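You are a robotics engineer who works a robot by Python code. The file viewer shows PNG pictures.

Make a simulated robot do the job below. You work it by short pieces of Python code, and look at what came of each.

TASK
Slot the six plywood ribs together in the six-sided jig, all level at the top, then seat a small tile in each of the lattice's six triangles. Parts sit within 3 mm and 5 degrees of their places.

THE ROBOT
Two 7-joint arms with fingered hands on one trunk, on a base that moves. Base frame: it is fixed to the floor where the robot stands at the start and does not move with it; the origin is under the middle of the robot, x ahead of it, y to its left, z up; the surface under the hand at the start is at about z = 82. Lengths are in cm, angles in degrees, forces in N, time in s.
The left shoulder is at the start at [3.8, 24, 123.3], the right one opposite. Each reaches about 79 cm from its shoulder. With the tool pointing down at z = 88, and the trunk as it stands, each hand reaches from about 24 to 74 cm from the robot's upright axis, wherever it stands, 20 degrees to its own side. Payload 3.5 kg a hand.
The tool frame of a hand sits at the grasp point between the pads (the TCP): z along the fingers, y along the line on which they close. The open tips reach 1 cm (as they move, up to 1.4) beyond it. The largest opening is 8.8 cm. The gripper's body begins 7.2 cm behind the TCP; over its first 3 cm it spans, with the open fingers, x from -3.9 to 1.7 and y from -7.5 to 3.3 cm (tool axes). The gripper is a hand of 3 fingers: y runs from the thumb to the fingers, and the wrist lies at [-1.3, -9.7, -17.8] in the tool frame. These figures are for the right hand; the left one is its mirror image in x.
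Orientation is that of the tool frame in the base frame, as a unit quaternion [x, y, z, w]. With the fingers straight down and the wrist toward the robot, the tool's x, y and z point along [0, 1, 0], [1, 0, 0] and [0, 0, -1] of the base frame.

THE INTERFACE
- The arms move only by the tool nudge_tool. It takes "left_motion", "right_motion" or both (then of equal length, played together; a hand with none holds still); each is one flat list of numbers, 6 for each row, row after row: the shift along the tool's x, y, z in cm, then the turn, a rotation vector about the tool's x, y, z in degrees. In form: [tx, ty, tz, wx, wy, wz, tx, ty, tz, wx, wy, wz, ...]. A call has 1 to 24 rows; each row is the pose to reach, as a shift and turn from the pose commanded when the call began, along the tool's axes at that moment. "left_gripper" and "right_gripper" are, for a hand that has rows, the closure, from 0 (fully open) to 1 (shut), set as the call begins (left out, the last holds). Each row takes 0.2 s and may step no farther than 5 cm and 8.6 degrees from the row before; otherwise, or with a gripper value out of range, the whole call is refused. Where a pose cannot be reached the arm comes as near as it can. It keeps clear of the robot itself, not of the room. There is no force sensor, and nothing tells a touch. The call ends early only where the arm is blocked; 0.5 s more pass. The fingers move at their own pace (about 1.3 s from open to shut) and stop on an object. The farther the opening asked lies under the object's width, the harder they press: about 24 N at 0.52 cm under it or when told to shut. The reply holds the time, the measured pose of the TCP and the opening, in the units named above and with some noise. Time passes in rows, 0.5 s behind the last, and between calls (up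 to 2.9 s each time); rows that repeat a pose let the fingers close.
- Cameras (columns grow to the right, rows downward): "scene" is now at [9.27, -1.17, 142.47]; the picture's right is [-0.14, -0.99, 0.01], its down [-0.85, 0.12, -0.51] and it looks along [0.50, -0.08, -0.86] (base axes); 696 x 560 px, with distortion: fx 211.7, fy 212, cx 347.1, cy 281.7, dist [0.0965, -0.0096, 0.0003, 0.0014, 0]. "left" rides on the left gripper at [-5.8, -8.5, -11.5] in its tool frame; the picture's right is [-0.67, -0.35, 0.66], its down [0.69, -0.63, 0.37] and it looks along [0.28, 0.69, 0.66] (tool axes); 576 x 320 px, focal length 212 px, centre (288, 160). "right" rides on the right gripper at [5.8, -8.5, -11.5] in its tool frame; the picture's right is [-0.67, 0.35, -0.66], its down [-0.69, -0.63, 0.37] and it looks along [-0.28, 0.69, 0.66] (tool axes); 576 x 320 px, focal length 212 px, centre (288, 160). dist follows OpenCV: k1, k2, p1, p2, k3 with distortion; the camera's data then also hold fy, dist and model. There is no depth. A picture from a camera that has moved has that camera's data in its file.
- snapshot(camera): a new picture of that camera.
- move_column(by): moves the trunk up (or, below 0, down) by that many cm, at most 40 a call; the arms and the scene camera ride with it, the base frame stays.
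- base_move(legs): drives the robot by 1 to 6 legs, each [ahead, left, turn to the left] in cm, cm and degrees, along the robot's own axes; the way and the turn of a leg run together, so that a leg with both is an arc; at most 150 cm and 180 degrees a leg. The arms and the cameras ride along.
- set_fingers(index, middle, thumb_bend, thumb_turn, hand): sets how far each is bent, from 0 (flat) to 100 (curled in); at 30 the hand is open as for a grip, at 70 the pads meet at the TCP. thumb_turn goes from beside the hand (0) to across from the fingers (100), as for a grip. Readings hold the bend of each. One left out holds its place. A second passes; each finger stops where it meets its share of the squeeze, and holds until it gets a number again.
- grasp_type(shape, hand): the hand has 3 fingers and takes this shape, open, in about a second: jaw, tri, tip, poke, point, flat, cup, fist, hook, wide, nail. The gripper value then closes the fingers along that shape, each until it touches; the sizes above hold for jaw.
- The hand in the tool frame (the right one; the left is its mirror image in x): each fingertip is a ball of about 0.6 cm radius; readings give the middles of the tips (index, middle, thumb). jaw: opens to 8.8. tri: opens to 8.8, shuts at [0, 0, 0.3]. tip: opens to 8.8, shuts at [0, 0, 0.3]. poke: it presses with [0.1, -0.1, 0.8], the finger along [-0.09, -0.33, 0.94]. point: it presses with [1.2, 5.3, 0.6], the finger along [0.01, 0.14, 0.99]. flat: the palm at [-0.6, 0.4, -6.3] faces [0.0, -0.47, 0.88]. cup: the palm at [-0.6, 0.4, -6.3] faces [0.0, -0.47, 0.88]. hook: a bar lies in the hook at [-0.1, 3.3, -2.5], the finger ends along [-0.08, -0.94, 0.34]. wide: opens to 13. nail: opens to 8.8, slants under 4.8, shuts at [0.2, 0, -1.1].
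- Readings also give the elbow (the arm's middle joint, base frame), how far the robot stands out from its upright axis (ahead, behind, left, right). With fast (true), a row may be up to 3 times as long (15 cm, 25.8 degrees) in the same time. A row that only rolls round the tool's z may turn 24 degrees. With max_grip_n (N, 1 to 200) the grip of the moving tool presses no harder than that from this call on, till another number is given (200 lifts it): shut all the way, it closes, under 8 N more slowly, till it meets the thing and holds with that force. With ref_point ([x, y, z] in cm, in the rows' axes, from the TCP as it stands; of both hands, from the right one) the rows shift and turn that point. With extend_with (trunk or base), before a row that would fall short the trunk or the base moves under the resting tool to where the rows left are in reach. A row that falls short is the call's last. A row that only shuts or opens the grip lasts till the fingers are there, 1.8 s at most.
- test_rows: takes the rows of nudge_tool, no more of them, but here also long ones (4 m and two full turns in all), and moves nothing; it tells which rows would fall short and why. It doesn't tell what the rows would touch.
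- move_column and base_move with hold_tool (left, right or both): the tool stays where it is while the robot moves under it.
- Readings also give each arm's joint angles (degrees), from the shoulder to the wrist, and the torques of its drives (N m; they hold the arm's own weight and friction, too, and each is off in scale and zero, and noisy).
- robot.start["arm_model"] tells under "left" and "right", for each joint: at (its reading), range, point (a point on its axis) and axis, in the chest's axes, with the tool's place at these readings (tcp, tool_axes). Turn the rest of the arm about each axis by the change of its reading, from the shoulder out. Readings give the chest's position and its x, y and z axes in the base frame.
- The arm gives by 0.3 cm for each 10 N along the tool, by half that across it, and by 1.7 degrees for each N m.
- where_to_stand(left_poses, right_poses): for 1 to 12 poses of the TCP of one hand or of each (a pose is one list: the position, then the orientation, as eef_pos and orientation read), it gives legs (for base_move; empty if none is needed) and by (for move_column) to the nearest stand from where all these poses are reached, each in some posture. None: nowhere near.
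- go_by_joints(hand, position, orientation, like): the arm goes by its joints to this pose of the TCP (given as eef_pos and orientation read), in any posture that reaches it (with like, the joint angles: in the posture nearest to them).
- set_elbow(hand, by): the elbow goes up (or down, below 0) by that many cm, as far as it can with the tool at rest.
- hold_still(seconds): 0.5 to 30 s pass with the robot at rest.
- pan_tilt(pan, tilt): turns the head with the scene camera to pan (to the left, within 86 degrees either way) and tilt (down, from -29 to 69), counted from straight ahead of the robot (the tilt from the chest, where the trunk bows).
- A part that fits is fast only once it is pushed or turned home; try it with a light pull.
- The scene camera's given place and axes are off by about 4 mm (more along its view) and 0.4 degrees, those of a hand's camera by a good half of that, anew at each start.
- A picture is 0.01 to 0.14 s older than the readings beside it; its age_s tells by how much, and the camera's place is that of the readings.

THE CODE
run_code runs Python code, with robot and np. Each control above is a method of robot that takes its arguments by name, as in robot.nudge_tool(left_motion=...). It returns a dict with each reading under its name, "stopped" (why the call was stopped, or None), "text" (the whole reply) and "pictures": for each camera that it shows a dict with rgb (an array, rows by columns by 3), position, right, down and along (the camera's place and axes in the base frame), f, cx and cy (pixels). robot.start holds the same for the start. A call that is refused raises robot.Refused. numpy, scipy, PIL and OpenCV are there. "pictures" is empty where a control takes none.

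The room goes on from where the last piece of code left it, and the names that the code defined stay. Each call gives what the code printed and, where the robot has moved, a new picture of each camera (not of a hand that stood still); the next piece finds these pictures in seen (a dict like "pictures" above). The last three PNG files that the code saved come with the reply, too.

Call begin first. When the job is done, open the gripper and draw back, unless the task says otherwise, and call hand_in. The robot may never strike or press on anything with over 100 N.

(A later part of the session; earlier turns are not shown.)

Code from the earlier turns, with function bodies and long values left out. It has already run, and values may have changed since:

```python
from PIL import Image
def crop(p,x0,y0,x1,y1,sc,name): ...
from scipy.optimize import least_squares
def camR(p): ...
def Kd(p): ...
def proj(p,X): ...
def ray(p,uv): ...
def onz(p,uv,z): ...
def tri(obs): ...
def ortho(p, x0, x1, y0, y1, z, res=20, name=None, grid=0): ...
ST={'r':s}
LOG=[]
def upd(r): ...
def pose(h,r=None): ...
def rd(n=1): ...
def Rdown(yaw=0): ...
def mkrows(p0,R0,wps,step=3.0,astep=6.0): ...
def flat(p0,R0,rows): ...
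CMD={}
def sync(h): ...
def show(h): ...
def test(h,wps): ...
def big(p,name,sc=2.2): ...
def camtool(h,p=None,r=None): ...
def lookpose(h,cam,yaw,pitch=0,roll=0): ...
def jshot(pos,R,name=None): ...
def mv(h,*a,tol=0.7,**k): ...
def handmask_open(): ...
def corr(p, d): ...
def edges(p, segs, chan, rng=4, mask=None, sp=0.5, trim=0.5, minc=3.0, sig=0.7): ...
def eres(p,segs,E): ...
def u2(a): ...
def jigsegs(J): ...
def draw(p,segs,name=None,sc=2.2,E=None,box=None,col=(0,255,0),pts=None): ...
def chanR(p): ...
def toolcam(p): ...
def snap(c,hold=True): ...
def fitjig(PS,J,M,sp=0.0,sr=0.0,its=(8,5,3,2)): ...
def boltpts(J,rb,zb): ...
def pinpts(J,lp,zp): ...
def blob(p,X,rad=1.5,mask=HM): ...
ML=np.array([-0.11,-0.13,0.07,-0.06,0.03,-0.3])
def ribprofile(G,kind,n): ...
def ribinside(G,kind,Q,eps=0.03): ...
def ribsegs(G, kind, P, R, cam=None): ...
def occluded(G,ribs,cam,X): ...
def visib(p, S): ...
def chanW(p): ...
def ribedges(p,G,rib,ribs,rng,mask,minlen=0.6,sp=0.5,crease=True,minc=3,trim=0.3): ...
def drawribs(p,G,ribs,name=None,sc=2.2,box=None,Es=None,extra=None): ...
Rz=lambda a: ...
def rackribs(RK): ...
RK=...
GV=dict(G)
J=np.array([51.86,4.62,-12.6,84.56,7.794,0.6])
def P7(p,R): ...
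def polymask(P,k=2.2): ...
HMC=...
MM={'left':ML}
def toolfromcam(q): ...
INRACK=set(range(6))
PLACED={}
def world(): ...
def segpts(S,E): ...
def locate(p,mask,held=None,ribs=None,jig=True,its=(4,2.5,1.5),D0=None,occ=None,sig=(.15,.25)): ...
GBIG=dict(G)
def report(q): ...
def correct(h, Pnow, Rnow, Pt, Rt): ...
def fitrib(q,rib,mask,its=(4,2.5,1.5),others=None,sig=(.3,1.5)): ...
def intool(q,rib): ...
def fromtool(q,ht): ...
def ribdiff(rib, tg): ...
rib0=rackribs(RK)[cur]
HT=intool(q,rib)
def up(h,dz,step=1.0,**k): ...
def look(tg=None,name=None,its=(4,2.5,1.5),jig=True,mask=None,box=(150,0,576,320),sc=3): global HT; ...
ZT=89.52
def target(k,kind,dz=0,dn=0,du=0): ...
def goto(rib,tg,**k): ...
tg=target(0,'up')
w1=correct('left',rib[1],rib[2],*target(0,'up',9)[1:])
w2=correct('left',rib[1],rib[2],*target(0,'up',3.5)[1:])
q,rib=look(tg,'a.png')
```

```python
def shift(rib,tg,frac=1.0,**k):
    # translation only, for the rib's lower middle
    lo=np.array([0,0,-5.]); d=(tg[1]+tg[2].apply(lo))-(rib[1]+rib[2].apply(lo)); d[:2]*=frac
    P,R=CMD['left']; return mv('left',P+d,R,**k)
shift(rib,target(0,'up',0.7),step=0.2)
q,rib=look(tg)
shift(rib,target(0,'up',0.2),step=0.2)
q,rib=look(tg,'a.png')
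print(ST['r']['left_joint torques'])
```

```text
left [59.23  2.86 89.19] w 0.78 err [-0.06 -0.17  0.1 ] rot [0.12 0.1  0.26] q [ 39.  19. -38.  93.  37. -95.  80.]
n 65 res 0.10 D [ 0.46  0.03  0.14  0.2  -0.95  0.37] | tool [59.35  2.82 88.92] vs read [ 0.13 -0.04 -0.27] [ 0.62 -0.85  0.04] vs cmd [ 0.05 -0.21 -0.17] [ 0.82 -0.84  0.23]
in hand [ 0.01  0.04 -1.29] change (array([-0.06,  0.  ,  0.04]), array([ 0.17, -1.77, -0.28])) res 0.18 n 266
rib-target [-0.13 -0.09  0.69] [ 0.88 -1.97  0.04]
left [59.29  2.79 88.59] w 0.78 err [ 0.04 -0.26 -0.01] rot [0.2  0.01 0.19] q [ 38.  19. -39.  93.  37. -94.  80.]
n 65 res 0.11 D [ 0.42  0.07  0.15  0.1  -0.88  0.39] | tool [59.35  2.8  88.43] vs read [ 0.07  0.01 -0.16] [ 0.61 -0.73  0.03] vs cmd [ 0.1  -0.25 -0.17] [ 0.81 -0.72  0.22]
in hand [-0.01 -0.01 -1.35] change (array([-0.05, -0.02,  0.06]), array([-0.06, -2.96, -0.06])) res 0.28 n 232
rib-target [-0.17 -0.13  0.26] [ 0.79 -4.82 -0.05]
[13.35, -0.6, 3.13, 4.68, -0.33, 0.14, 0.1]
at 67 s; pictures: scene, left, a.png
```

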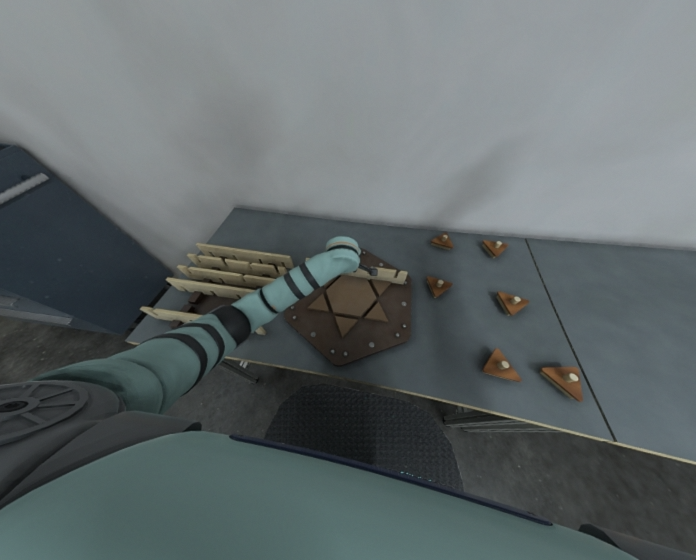

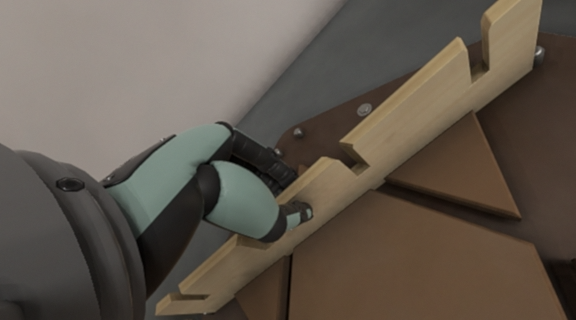

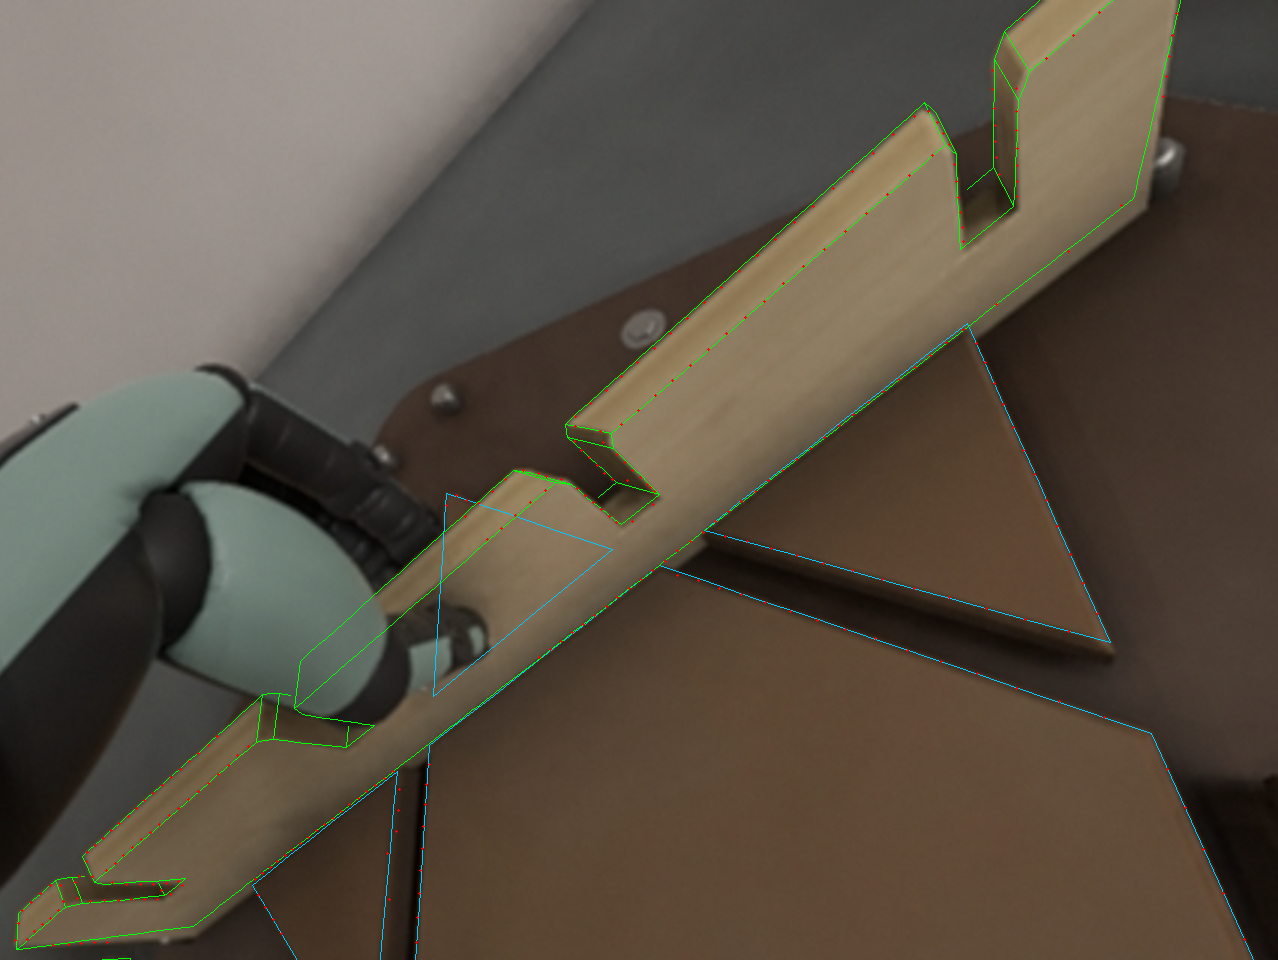

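```python
def inblocks(X,margin=0.0):
    d=X[:,:2]-J[:2]; nd=np.stack([d@u2(J[2]+60*k)[:2] for k in range(6)],1); g=0.5-margin
    ins=(nd<J[4]-g).all(1)
    for k in range(6): ins|=(nd[:,k]>J[4]+g)&(nd[:,(k+1)%6]<J[4]-g)&(nd[:,(k-1)%6]<J[4]-g)
    return ins
def occjig(cam,X):
    o=np.zeros(len(X),bool)
    for z in(J[3]+0.25,J[3],J[3]-0.4):
        t=(z-X[:,2])/(cam[2]-X[:,2]); Y=X+t[:,None]*(cam-X); o|=(t>0)&inblocks(Y,0.15)
    return o
_occ=occluded
def ribedges(p,G,rib,ribs,rng,mask,minlen=0.6,sp=0.5,crease=True,minc=3,trim=0.3):
    S=ribsegs(G,*rib); V,idx=visib(p,S)
    keep=[i for i,v in enumerate(V) if np.linalg.norm(v[1]-v[0])>minlen and (crease or v[3])]; V=[V[i] for i in keep]; idx=idx[keep]
    E=edges(p,V,chanW(p),rng,mask,sp=sp,trim=trim,minc=minc)
    if len(E)==0: return E
    E[:,0]=idx[E[:,0].astype(int)]; X=segpts(S,E)
    return E[~occluded(G,ribs,p['position'],X)&~occjig(p['position'],X)]
RB,ZB=17.08,83.58
def locate(p,mask,held=None,ribs=None,jig=True,its=(4,2.5,1.5),D0=None,occ=None,sig=(.12,.18)):
    ribs=world() if ribs is None else ribs; allr=(world() if occ is None else occ)+([held] if held else [])
    p0=corr(p,MM[p['cam']]); D=np.zeros(6) if D0 is None else D0
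    for rng in its:
        q=corr(p0,D); Xs=[];Es=[];Ws=[]
        if jig:
            S=jigsegs(J); E=edges(q,S,chanR(p),rng,mask)
            if len(E):
                X=segpts(S,E); ok=~occluded(GBIG,allr,q['position'],X)
                # near edges show their chamfer: trust them less
                I=np.array([s_[2] for s_ in S])[E[:,0].astype(int)]; v=q['position']-X; v/=np.linalg.norm(v,axis=1)[:,None]
                w=np.where((v*I).sum(1)>0.45,0.5,1.3)
                Xs.append(X[ok]); Es.append(E[ok]); Ws.append(w[ok])
            for k,B in enumerate(boltpts(J,RB,ZB)):
                ring=B+np.array([1.6*u2(a) for a in range(0,360,30)]+[[0,0,0]])
                if occluded(GBIG,allr,q['position'],ring).any(): continue
                o=blob(q,B,mask=mask)
                if o and 0.65<o[1]<0.95:
                    Xs.append(np.array([B,B])); Es.append(np.array([[0,0,*o[0],1,0,9],[0,0,*o[0],0,1,9]])); Ws.append(np.array([.2,.2]))
        for rb_ in ribs:
            E=ribedges(q,GV,rb_,allr,rng,mask,sp=0.7)
            if len(E):
                X=segpts(ribsegs(GV,*rb_),E); ok=~occluded(GBIG,[held],q['position'],X) if held else np.ones(len(E),bool)
                Xs.append(X[ok]); Es.append(E[ok]); Ws.append(np.full(ok.sum(),0.6))
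        X=np.concatenate(Xs);E=np.concatenate(Es);W=np.concatenate(Ws)
        rf=lambda d:((proj(corr(p0,d),X)-E[:,2:4])*E[:,4:6]).sum(1)
        def f(d):
            r=rf(d); c=0.5 if rng<3 else 1.0
            return np.r_[np.sign(r)*c*np.sqrt(np.log1p((r/c)**2))/W,d/np.array([sig[0]]*3+[sig[1]]*3)]
        o=least_squares(f,D); D=o.x
    q=corr(p0,D); q['E']=E; q['D']=D; q['res']=np.median(abs(rf(D)))
    return q
def look(tg=None,name=None,its=(4,2.5,1.5),jig=True,mask=None,box=(150,0,576,320),sc=3,p=None,ribs=None):
    global HT
    mask=HMC if mask is None else mask
    p=p or snap('left'); q0=corr(p,ML); rib=fromtool(q0,HT)
    rib,inf=fitrib(q0,rib,mask,its=its); HT0=HT; HT=intool(q0,rib)
    q=locate(p,mask,held=rib,jig=jig,ribs=ribs); rib=fromtool(q,HT); report(q)
    print('in hand',HT[1],'change',*ribdiff(HT,HT0),'res %.2f n %d'%(inf['res'],len(inf['E'])))
    if tg: print('rib-target',*ribdiff(rib,tg))
    if name: drawribs(q,GV,world()+[rib],name,sc,box,[inf['E'],q['E']],extra=jigsegs(J) if jig else None)
    return q,rib
for j in(-4,-3,-2,-1):
    q,rib=look(tg,'a.png' if j==-1 else None,p=LOG[j],its=(6,4,2.5,1.5))
```

```text
n 95 res 0.21 D [-0.   -0.    0.13  0.02 -0.09 -0.03] | tool [59.48  2.91 89.95] vs read [ 0.26  0.14 -0.17] [-0.01 -0.12 -0.02] vs cmd [ 0.23 -0.14  1.35] [ 0.07 -0.52 -0.23]
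in hand [ 0.01  0.09 -1.25] change [ 0.1   0.02 -0.1 ] [-0.11  4.76  0.38] res 0.12 n 266
rib-target [0.04 0.04 1.68] [-0.1  -0.02 -0.09]
n 95 res 0.28 D [ 0.01  0.07  0.21 -0.02 -0.12 -0.06] | tool [59.42  2.84 89.59] vs read [ 0.2   0.02 -0.11] [-0.2  -0.11  0.14] vs cmd [ 0.17 -0.21  0.98] [0.18 0.05 0.33]
in hand [ 0.01  0.1  -1.24] change [ 0.   -0.   -0.01] [ 0.   -0.03 -0.04] res 0.11 n 265
rib-target [ 0.01 -0.03  1.31] [-0.11  0.53  0.43]
n 63 res 0.16 D [ 0.09  0.02  0.16 -0.05 -0.06 -0.12] | tool [59.37  2.93 88.97] vs read [ 0.15  0.07 -0.22] [-0.05 -0.06  0.13] vs cmd [ 0.12 -0.12  0.36] [ 0.15 -0.05  0.33]
in hand [ 0.01  0.06 -1.26] change [-0.04 -0.    0.01] [ 0.24 -1.   -0.24] res 0.13 n 216
rib-target [-0.09  0.03  0.7 ] [ 0.13 -0.57  0.18]
n 66 res 0.17 D [ 0.08  0.08  0.15 -0.09 -0.07 -0.1 ] | tool [59.36  2.9  88.48] vs read [ 0.08  0.11 -0.11] [-0.05 -0.04  0.13] vs cmd [ 0.11 -0.15 -0.12] [ 0.15 -0.03  0.32]
in hand [-0.02  0.06 -1.26] change [-0.   -0.02 -0.  ] [ 0.13 -0.19 -0.  ] res 0.13 n 215
rib-target [-0.1  -0.02  0.22] [ 0.25 -0.74  0.17]
at 67 s; pictures: a.png
```

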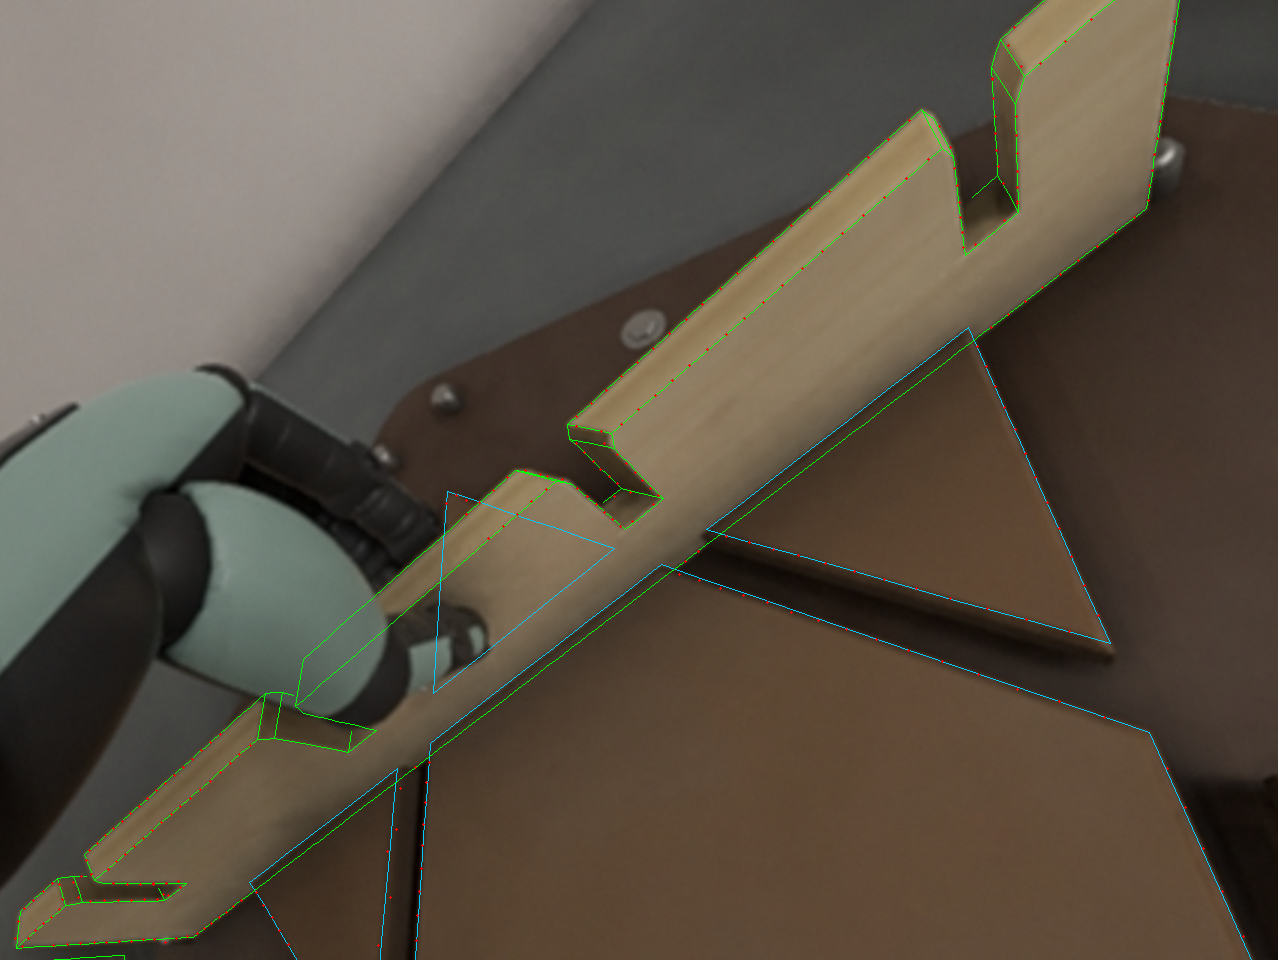

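```python
P,R=CMD['left']; mv('left',P+0.06*u2(-12.6)+[0,0,-0.25],R,step=0.1); q,rib=look(tg)
up('left',-0.2,0.1); q,rib=look(tg); print(ST['r']['left_joint torques'],ST['r']['left_fingertips'])
```

```text
left [59.25  2.89 88.32] w 0.78 err [-0.06 -0.15 -0.03] rot [0.2  0.01 0.19] q [ 38.  19. -39.  92.  36. -93.  79.]
n 64 res 0.41 D [ 0.05  0.07  0.22 -0.14 -0.08 -0.36] | tool [59.5   2.92 88.33] vs read [0.26 0.05 0.01] [-0.18  0.06  0.28] vs cmd [ 0.19 -0.11 -0.03] [0.02 0.07 0.47]
in hand [-0.01  0.07 -1.27] change [0.02 0.01 0.01] [-0.26  0.77  0.05] res 0.13 n 215
rib-target [0.05 0.05 0.08] [-0.16  0.1   0.37]
left [59.21  2.87 88.29] w 0.78 err [-0.1  -0.17  0.14] rot [0.04 0.03 0.19] q [ 38.  19. -39.  92.  36. -93.  79.]
n 63 res 0.20 D [ 0.1   0.13  0.21 -0.12 -0.08 -0.12] | tool [59.42  2.94 88.24] vs read [ 0.21  0.07 -0.05] [ 0.12 -0.02  0.12] vs cmd [ 0.11 -0.1   0.09] [0.16 0.01 0.31]
in hand [-0.01  0.07 -1.3 ] change [-0.01  0.    0.03] [ 0.02 -0.31  0.01] res 0.13 n 215
rib-target [-0.04  0.05  0.02] [ 0.02 -0.24  0.23]
[11.25, -1.09, 1.9, 3.73, 0.03, 0.13, 0.06] [[-0.43, 0.78, 0.27], [0.92, 0.92, 0.18], [-0.01, -0.68, 0.05]]
at 70 s; pictures: scene
```

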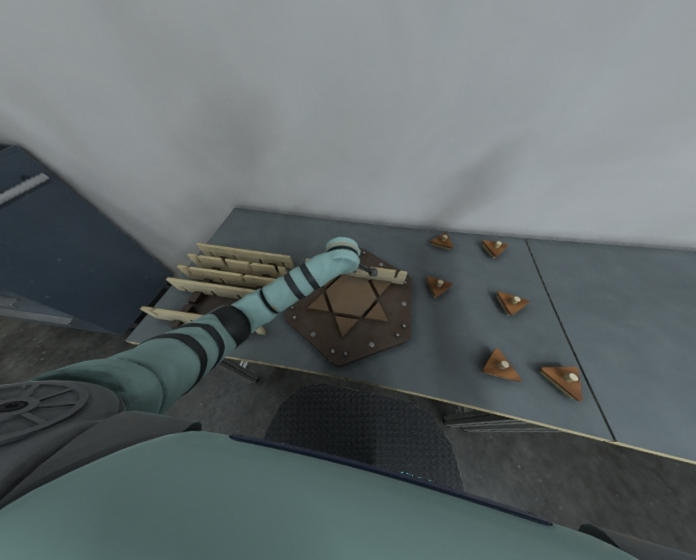

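```python
def release(k,kind,name='a.png',dz=7):
    up('left',0.12,0.1,quiet=True)
    mv('left',grip=0.84,hold=2,quiet=True); mv('left',grip=0.7,hold=2,quiet=True)
    up('left',2.5,0.6,quiet=True); up('left',dz-2.5,1.5)
    tg=target(k,kind); p=snap('left'); q=locate(p,HMC,held=tg); report(q)
    rib,inf=fitrib(q,tg,HMC); print('placed vs target',*ribdiff(rib,tg),'res %.2f'%inf['res'])
    PLACED[k]=tg
    drawribs(q,GV,world(),name,3,(150,0,576,320),[inf['E']])
    return q,rib
q,rib=release(0,'up')
```

```text
left [59.25  2.82 95.28] w 2.5 err [-0.06 -0.22  0.01] rot [0.04 0.03 0.26] q [  42.   18.  -32.   99.   45. -108.   81.]
n 103 res 0.60 D [ 0.12 -0.02  0.15  0.22  0.08 -0.05] | tool [59.49  2.88 95.14] vs read [ 0.24  0.06 -0.12] [-0.18  0.07 -0.15] vs cmd [ 0.18 -0.15 -0.14] [0.02 0.08 0.11]
placed vs target [ 0.04 -0.01 -0.03] [-0.09 -0.21 -0.05] res 0.13
at 75 s; pictures: scene, left, a.png
```

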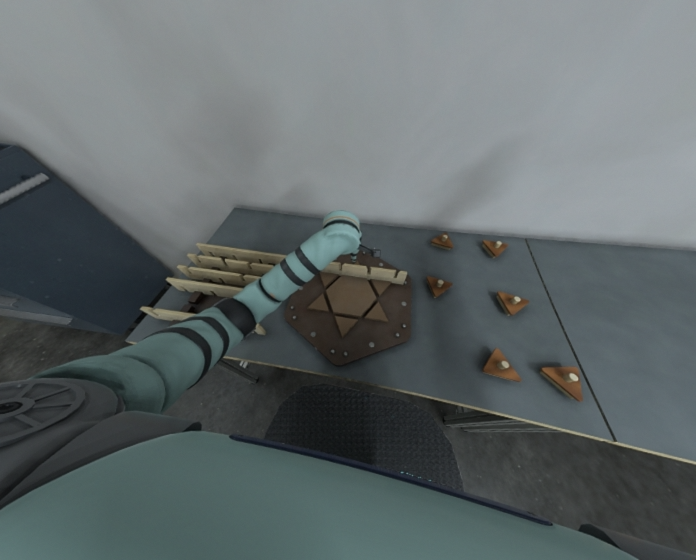

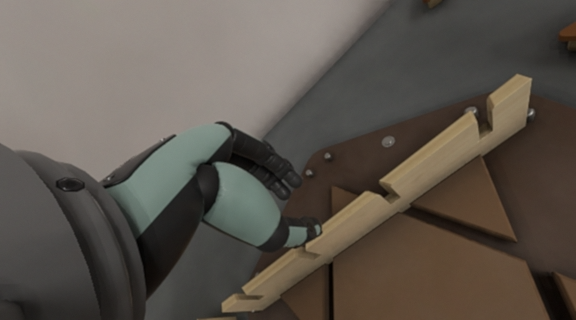

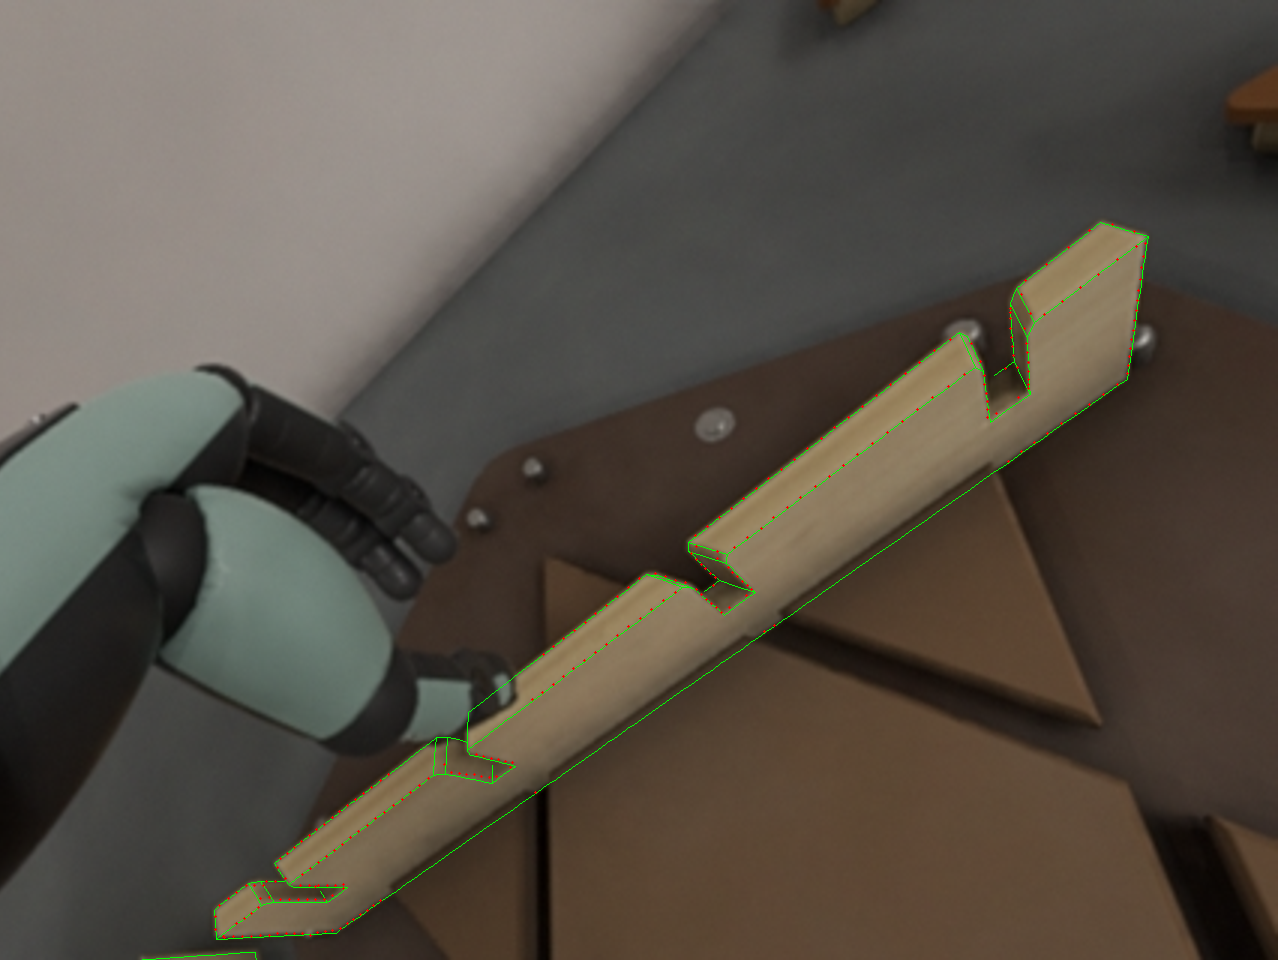

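```python
def approach(i,yaw=-12.6,du=0.0):
    R0=Rdown(yaw); c=RK[i,:2]+du*u2(77.4)[:2]
    P,R=CMD['left']
    wps=[([P[0],P[1],max(P[2],97)],R),([c[0],c[1],97],R0),([c[0],c[1],92],R0)]
    mv('left',wps=wps,grip=0.7)
    for z in(90.3,87.6):
        p=snap('left'); q=locate(p,HMC); P,R=report(q)
        mv('left',*correct('left',P,R,np.r_[c,z],R0),step=1.0)
    p=snap('left'); q=locate(p,HMC); report(q)
    return q
def grab(i,name='a.png'):
    global HT,rib0
    mv('left',grip=0.82,hold=2,quiet=True); mv('left',grip=1.0,hold=4)
    print(ST['r']['left_fingertips'])
    INRACK.discard(i); rib0=rackribs(RK)[i]
    p=snap('left'); q=locate(p,HMC,held=rib0); rib,inf=fitrib(q,rib0,HMC); HT=intool(q,rib); print('gripped',inf['x'],HT[1])
    assert 0.6<ST['r']['left_width']<1.0
    up('left',2,step=0.4,quiet=True); up('left',7.5,step=1.2)
    return look(rib0,name,its=(8,5,2.5,1.5))
q=approach(4)
drawribs(q,GV,world(),'a.png',3,(150,0,576,320))
```

```text
left [63.73 41.94 92.06] w 2.5 err [-0.06  0.01  0.06] rot [0.18 0.14 0.01] q [ 14.  52.   2.  92.  71. -78.  26.]
n 372 res 0.15 D [-0.03 -0.06 -0.04 -0.05  0.1   0.09] | tool [63.71 41.86 92.16] vs read [-0.02 -0.05  0.07] [0.14 0.11 0.  ] vs cmd [-0.08 -0.07  0.16] [0.39 0.16 0.01]
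left [63.78 41.95 90.28] w 2.5 err [-0.09 -0.05  0.14] rot [ 0.27 -0.23 -0.05] q [ 13.  50.   2.  90.  69. -75.  24.]
n 346 res 0.16 D [-0.04  0.02 -0.08 -0.08  0.06  0.05] | tool [63.81 41.9  90.27] vs read [ 0.03 -0.05 -0.01] [0.01 0.13 0.08] vs cmd [-0.07 -0.1   0.13] [ 0.27 -0.11  0.04]
left [63.84 41.84 87.46] w 2.5 err [-0.02 -0.19 -0.01] rot [0.15 0.23 0.04] q [ 13.  48.   1.  87.  67. -71.  21.]
n 273 res 0.18 D [ 0.08 -0.01 -0.13 -0.08 -0.08  0.11] | tool [63.84 41.96 87.57] vs read [ 0.04 -0.11  0.1 ] [0.06 0.18 0.01] vs cmd [-0.02 -0.07  0.11] [0.19 0.25 0.06]
at 83 s; pictures: scene, left, a.png
```

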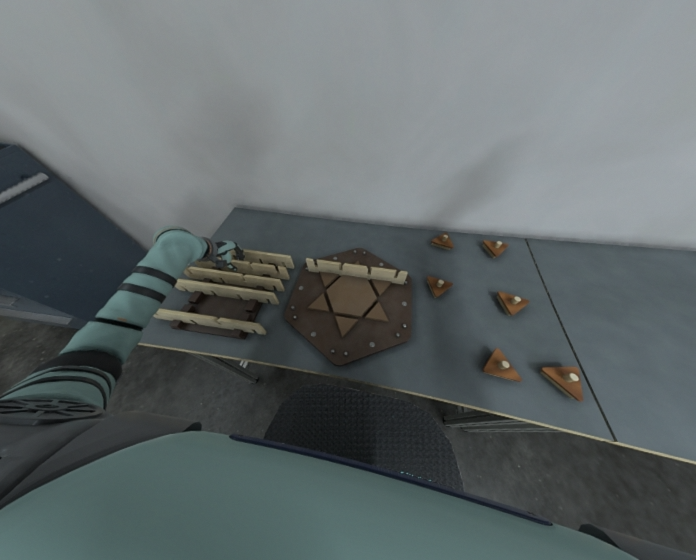

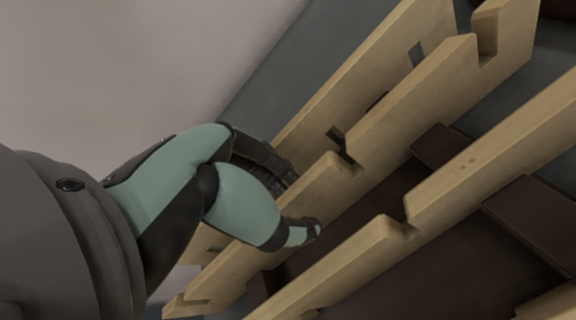

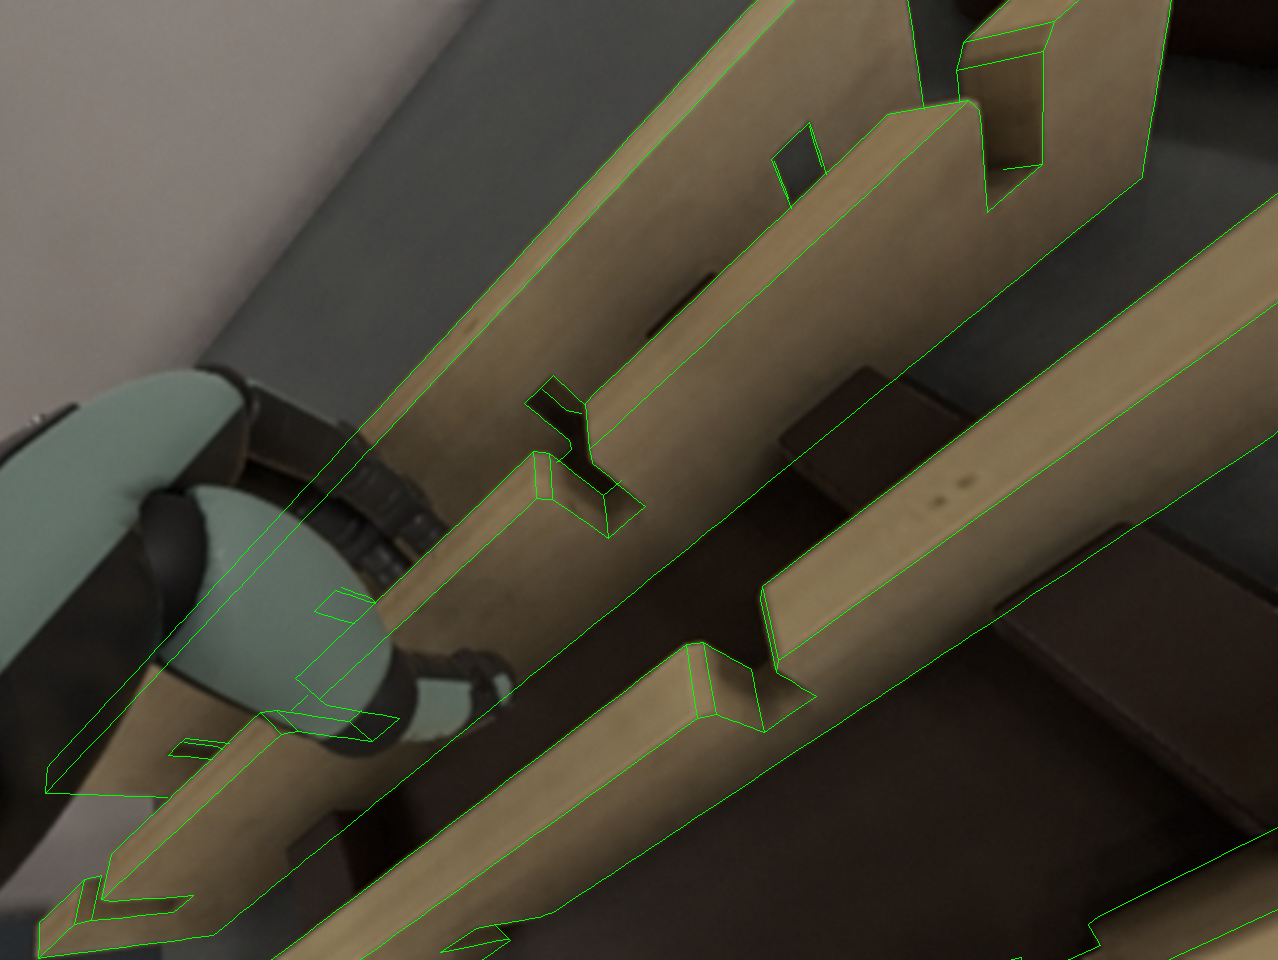

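```python
q,rib=grab(4,None)
tg=target(3,'up')
w1=correct('left',rib[1],rib[2],*target(3,'up',9)[1:]); w2=correct('left',rib[1],rib[2],*target(3,'up',3.5)[1:])
test('left',[w1,w2])
mv('left',wps=[w1],step=2.0); mv('left',wps=[w2],step=1.5)
q,rib=look(tg,'a.png',its=(6,4,2.5,1.5))
```

```text
left [63.81 42.09 87.45] w 0.42 err [-0.05  0.06 -0.02] rot [0.13 0.07 0.04] q [ 13.  48.   1.  87.  67. -71.  21.]
[[-0.52, 0.78, 0.31], [0.82, 0.77, 0.3], [-0.05, -0.81, 0.17]]
gripped [-0.06  0.03  0.    0.16 -1.18  0.05] [-0.09  0.01 -1.24]
Traceback (most recent call last):
  File "code31", line 2, in <module>
    q,rib=grab(4,None)
          ~~~~^^^^^^^^
  File "code30", line 18, in grab
    assert 0.6<ST['r']['left_width']<1.0
           ^^^^^^^^^^^^^^^^^^^^^^^^^^^^^
AssertionError
at 86 s; pictures: scene, left
```

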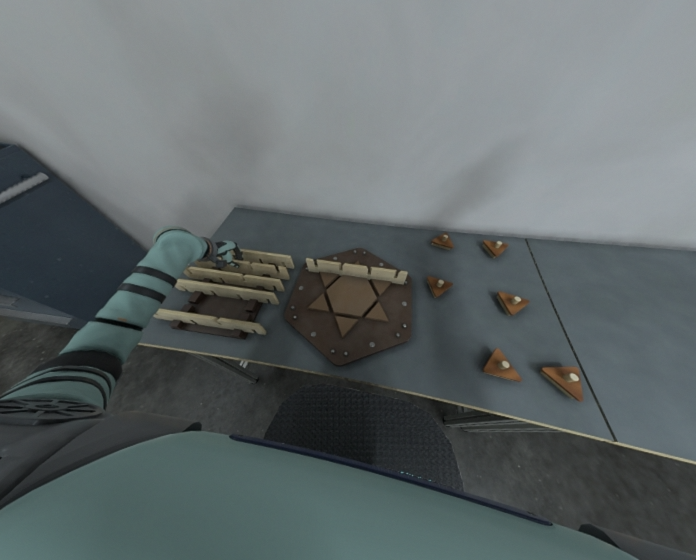

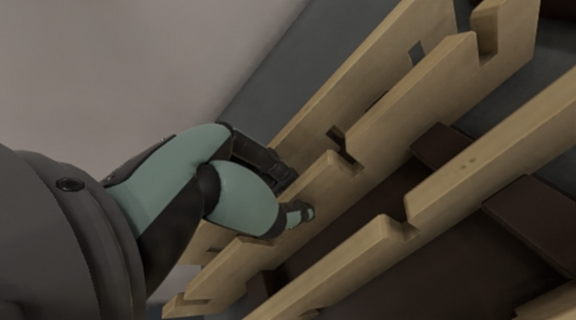

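```python
rd(); print(ST['r']['left_width'],ST['r']['left_fingertips'],ST['r']['left_bend'])
up('left',0.8,step=0.3); print(ST['r']['left_width'],ST['r']['left_fingertips'],ST['r']['left_bend'])
q,rib=look(rib0,'a.png')
```

```text
0.42 [[-0.52, 0.78, 0.31], [0.82, 0.77, 0.3], [-0.05, -0.81, 0.17]] [70.0, 68.0, 68.0, 100.0]
left [63.87 42.05 88.21] w 0.38 err [ 0.01  0.02 -0.06] rot [ 0.13  0.07 -0.03] q [ 13.  49.   1.  88.  68. -72.  22.]
0.38 [[-0.52, 0.78, 0.31], [1.02, 0.8, 0.29], [-0.11, -0.79, 0.2]] [70.0, 68.0, 68.0, 100.0]
n 144 res 0.16 D [ 0.08 -0.01 -0.1  -0.01  0.1   0.1 ] | tool [63.84 41.96 88.36] vs read [-0.03 -0.09  0.16] [ 0.01  0.18 -0.06] vs cmd [-0.02 -0.06  0.09] [ 0.14  0.25 -0.02]
in hand [-0.11 -0.03 -1.21] change [ 0.04  0.02 -0.03] [0.66 1.1  0.54] res 0.16 n 225
rib-target [-0.01  0.06  0.78] [ 0.79 -0.06  0.52]
at 88 s; pictures: scene, left, a.png
```

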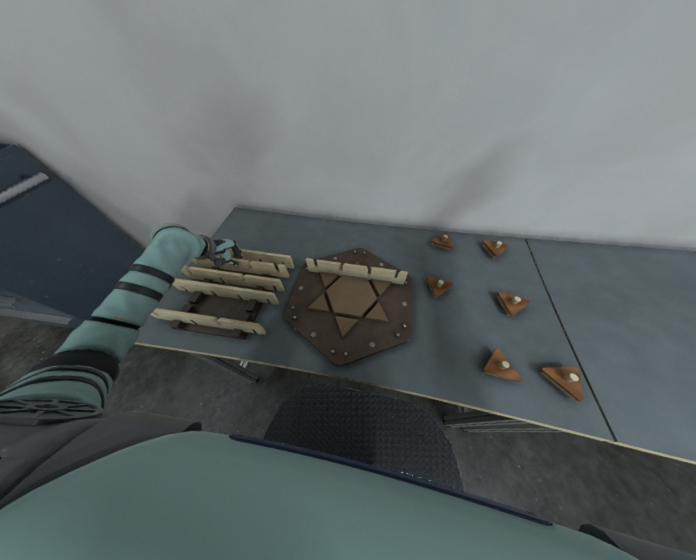

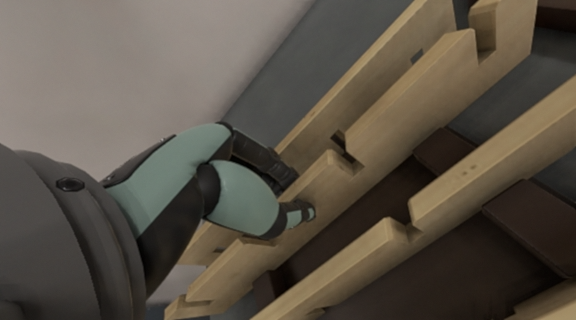

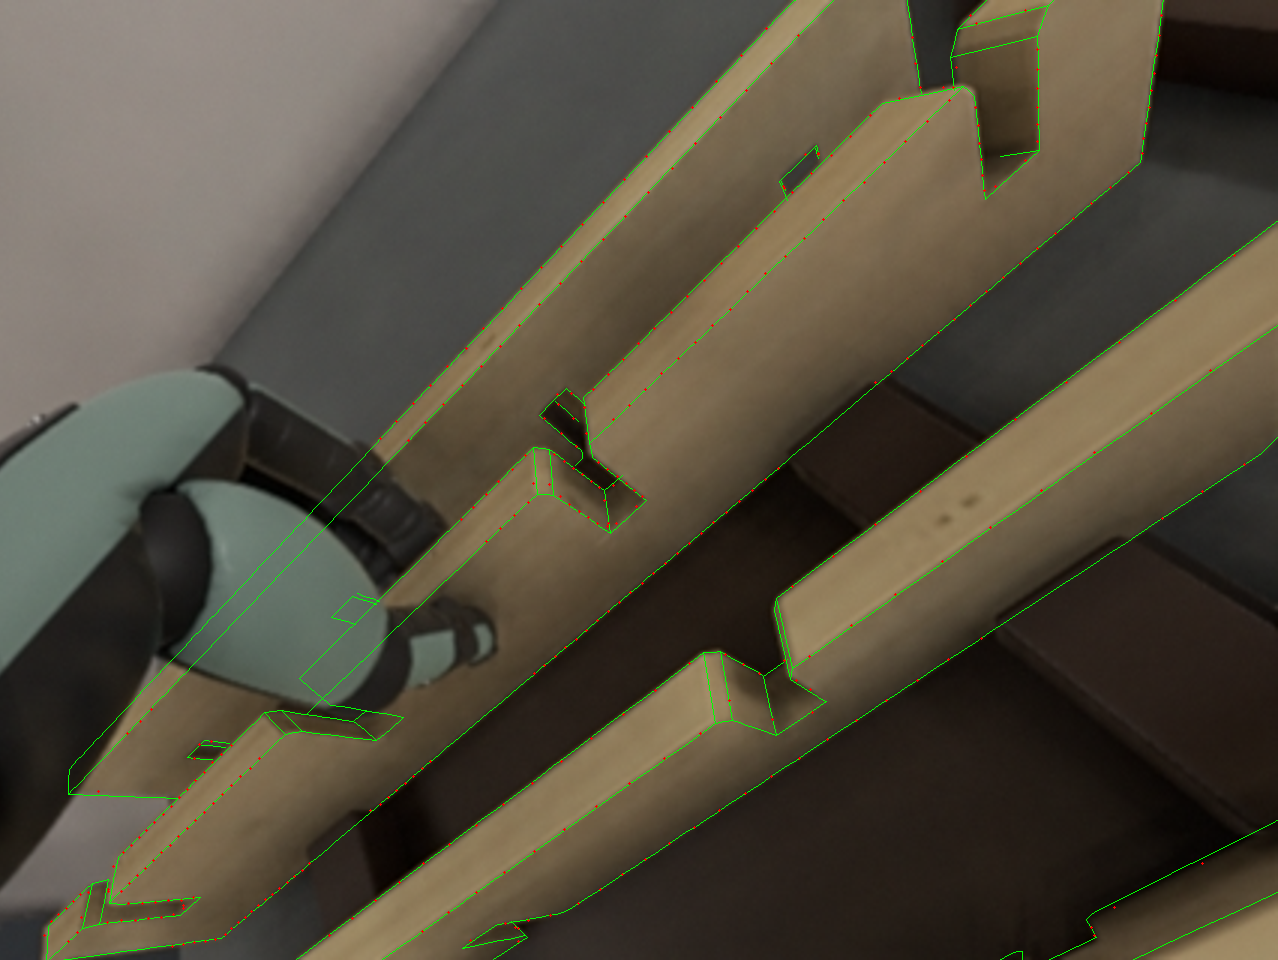

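```python
up('left',1.5,step=0.4,quiet=True); up('left',7,step=1.2); print(ST['r']['left_fingertips'])
q,rib=look(rib0,None,its=(8,5,2.5,1.5))
robot.hold_still(seconds=2)
q,rib=look(rib0,'a.png',its=(8,5,2.5,1.5)); print(ST['r']['left_fingertips'])
```

```text
left [63.84 41.93 96.95] w 0.37 err [-0.02 -0.1   0.18] rot [0.13 0.07 0.04] q [ 16.  56.   4.  95.  77. -85.  31.]
[[-0.52, 0.78, 0.31], [0.99, 0.76, 0.2], [-0.11, -0.79, 0.2]]
n 158 res 0.25 D [ 0.03 -0.01  0.14 -0.14  0.12  0.13] | tool [63.91 41.93 96.77] vs read [ 0.05 -0.02 -0.18] [0.03 0.3  0.06] vs cmd [ 0.05 -0.1   0.01] [0.16 0.37 0.11]
in hand [-0.15 -0.03 -1.2 ] change [-0.    0.04 -0.01] [-1.64 -0.01  2.6 ] res 0.12 n 219
rib-target [-0.1   0.12  9.19] [-0.85 -0.22  3.25]
n 164 res 0.27 D [ 0.02 -0.01  0.13 -0.12  0.12  0.11] | tool [63.91 41.93 96.78] vs read [ 0.05 -0.02 -0.16] [-0.01  0.29  0.06] vs cmd [ 0.05 -0.1   0.01] [0.12 0.36 0.11]
in hand [-0.1  -0.03 -1.19] change [ 0.   -0.05 -0.01] [ 0.2  -0.19  1.27] res 0.12 n 212
rib-target [-0.09  0.07  9.18] [-0.6  -0.37  4.52]
[[-0.45, 0.86, 0.33], [1.11, 0.71, 0.26], [-0.11, -0.79, 0.2]]
at 94 s; pictures: scene, left, a.png
```

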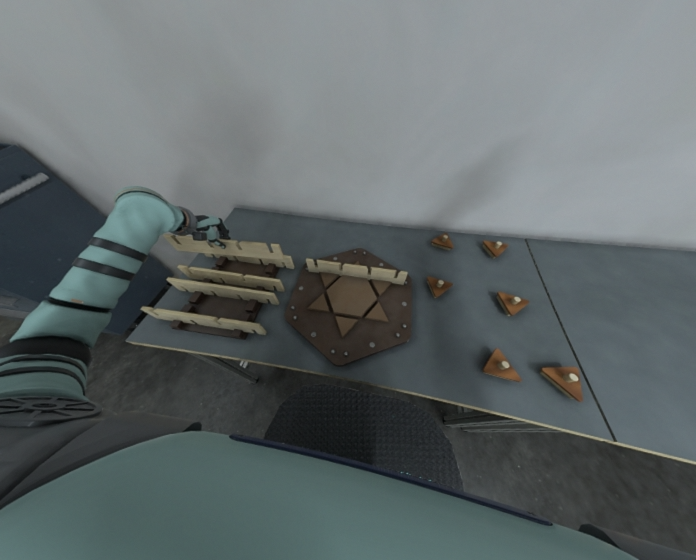

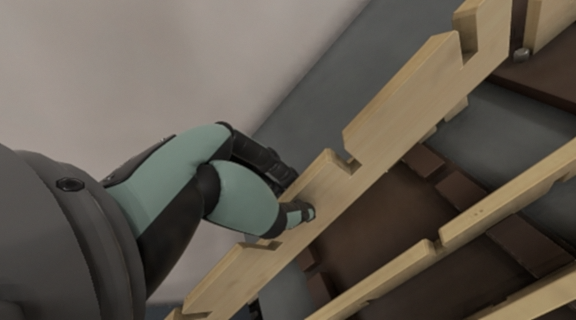

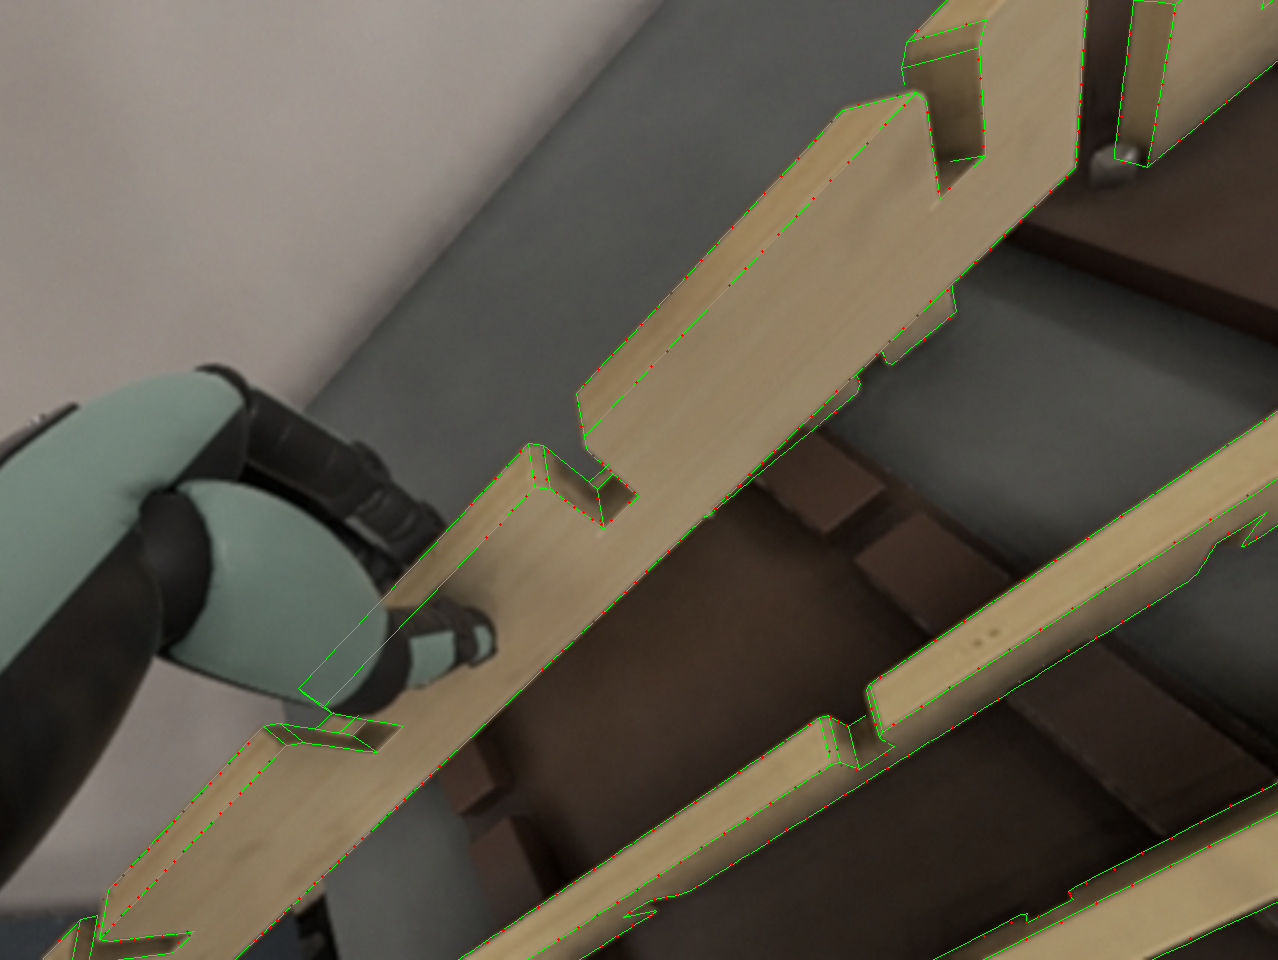

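```python
for i in range(3):
    robot.hold_still(seconds=1.5)
    q,rib=look(rib0,None,its=(8,5,2.5,1.5)); print(ST['r']['left_width'],ST['r']['left_fingertips'],ST['r']['left_bend'])
```

```text
n 164 res 0.26 D [ 0.01 -0.02  0.12 -0.11  0.12  0.11] | tool [63.91 41.92 96.79] vs read [ 0.05 -0.03 -0.15] [-0.02  0.28  0.06] vs cmd [ 0.05 -0.11  0.02] [0.11 0.36 0.1 ]
in hand [-0.09 -0.03 -1.18] change [ 0.   -0.01 -0.01] [-0.11  0.14  0.94] res 0.13 n 204
rib-target [-0.09  0.07  9.18] [-0.72 -0.23  5.45]
0.32 [[-0.45, 0.86, 0.33], [1.11, 0.71, 0.26], [-0.11, -0.79, 0.2]] [70.0, 70.0, 68.0, 100.0]
n 131 res 0.25 D [ 0.02 -0.01  0.13 -0.06  0.16  0.14] | tool [63.91 41.91 96.78] vs read [ 0.05 -0.04 -0.16] [-0.03  0.29 -0.01] vs cmd [ 0.05 -0.12  0.01] [0.1  0.36 0.03]
in hand [-0.24 -0.44 -1.19] change [0.42 0.11 0.02] [-2.51  0.23  0.24] res 0.47 n 32
rib-target [0.32 0.23 9.19] [-3.22 -0.11  5.62]
0.3 [[-0.62, 0.7, 0.27], [0.82, 0.92, 0.36], [0.2, -0.78, 0.23]] [70.0, 67.0, 69.0, 100.0]
n 131 res 0.25 D [ 0.02 -0.01  0.13 -0.07  0.16  0.16] | tool [63.91 41.91 96.77] vs read [ 0.05 -0.04 -0.17] [-0.01  0.29 -0.01] vs cmd [ 0.05 -0.12  0.01] [0.12 0.37 0.03]
in hand [-0.07  0.4  -0.28] change [-0.85 -0.04 -0.93] [ 1.19 -4.07 -0.61] res 0.45 n 57
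rib-target [-0.52  0.06  8.26] [-1.85 -4.14  5.12]
0.4 [[-0.71, 0.66, 0.21], [0.38, 0.79, 0.3], [-0.14, -0.73, 0.22]] [70.0, 68.0, 68.0, 100.0]
at 100 s; pictures: scene
```

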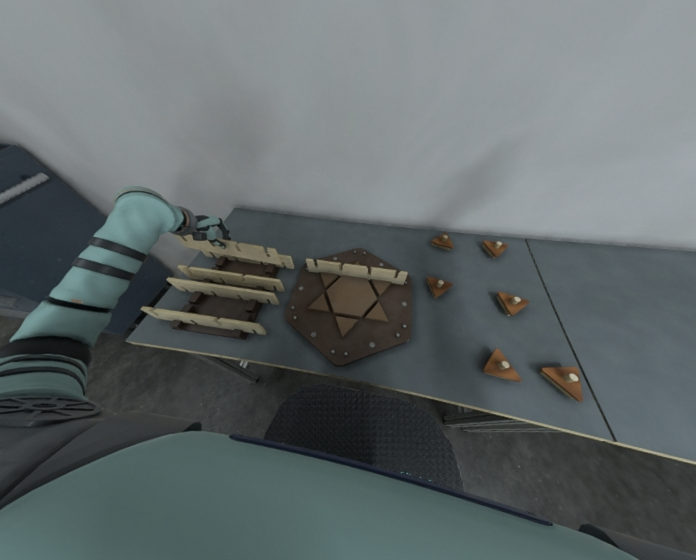

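```python
ims=[np.asarray(LOG[j]['rgb'])[:,150:] for j in(-4,-3,-2,-1)]
Image.fromarray(np.vstack([np.hstack(ims[:2]),np.hstack(ims[2:])])).resize((1278,960),Image.LANCZOS).save('a.png')
crop(seen['scene'],130,190,330,350,5,'b.png')
```

```text
at 100 s; pictures: a.png, b.png
```

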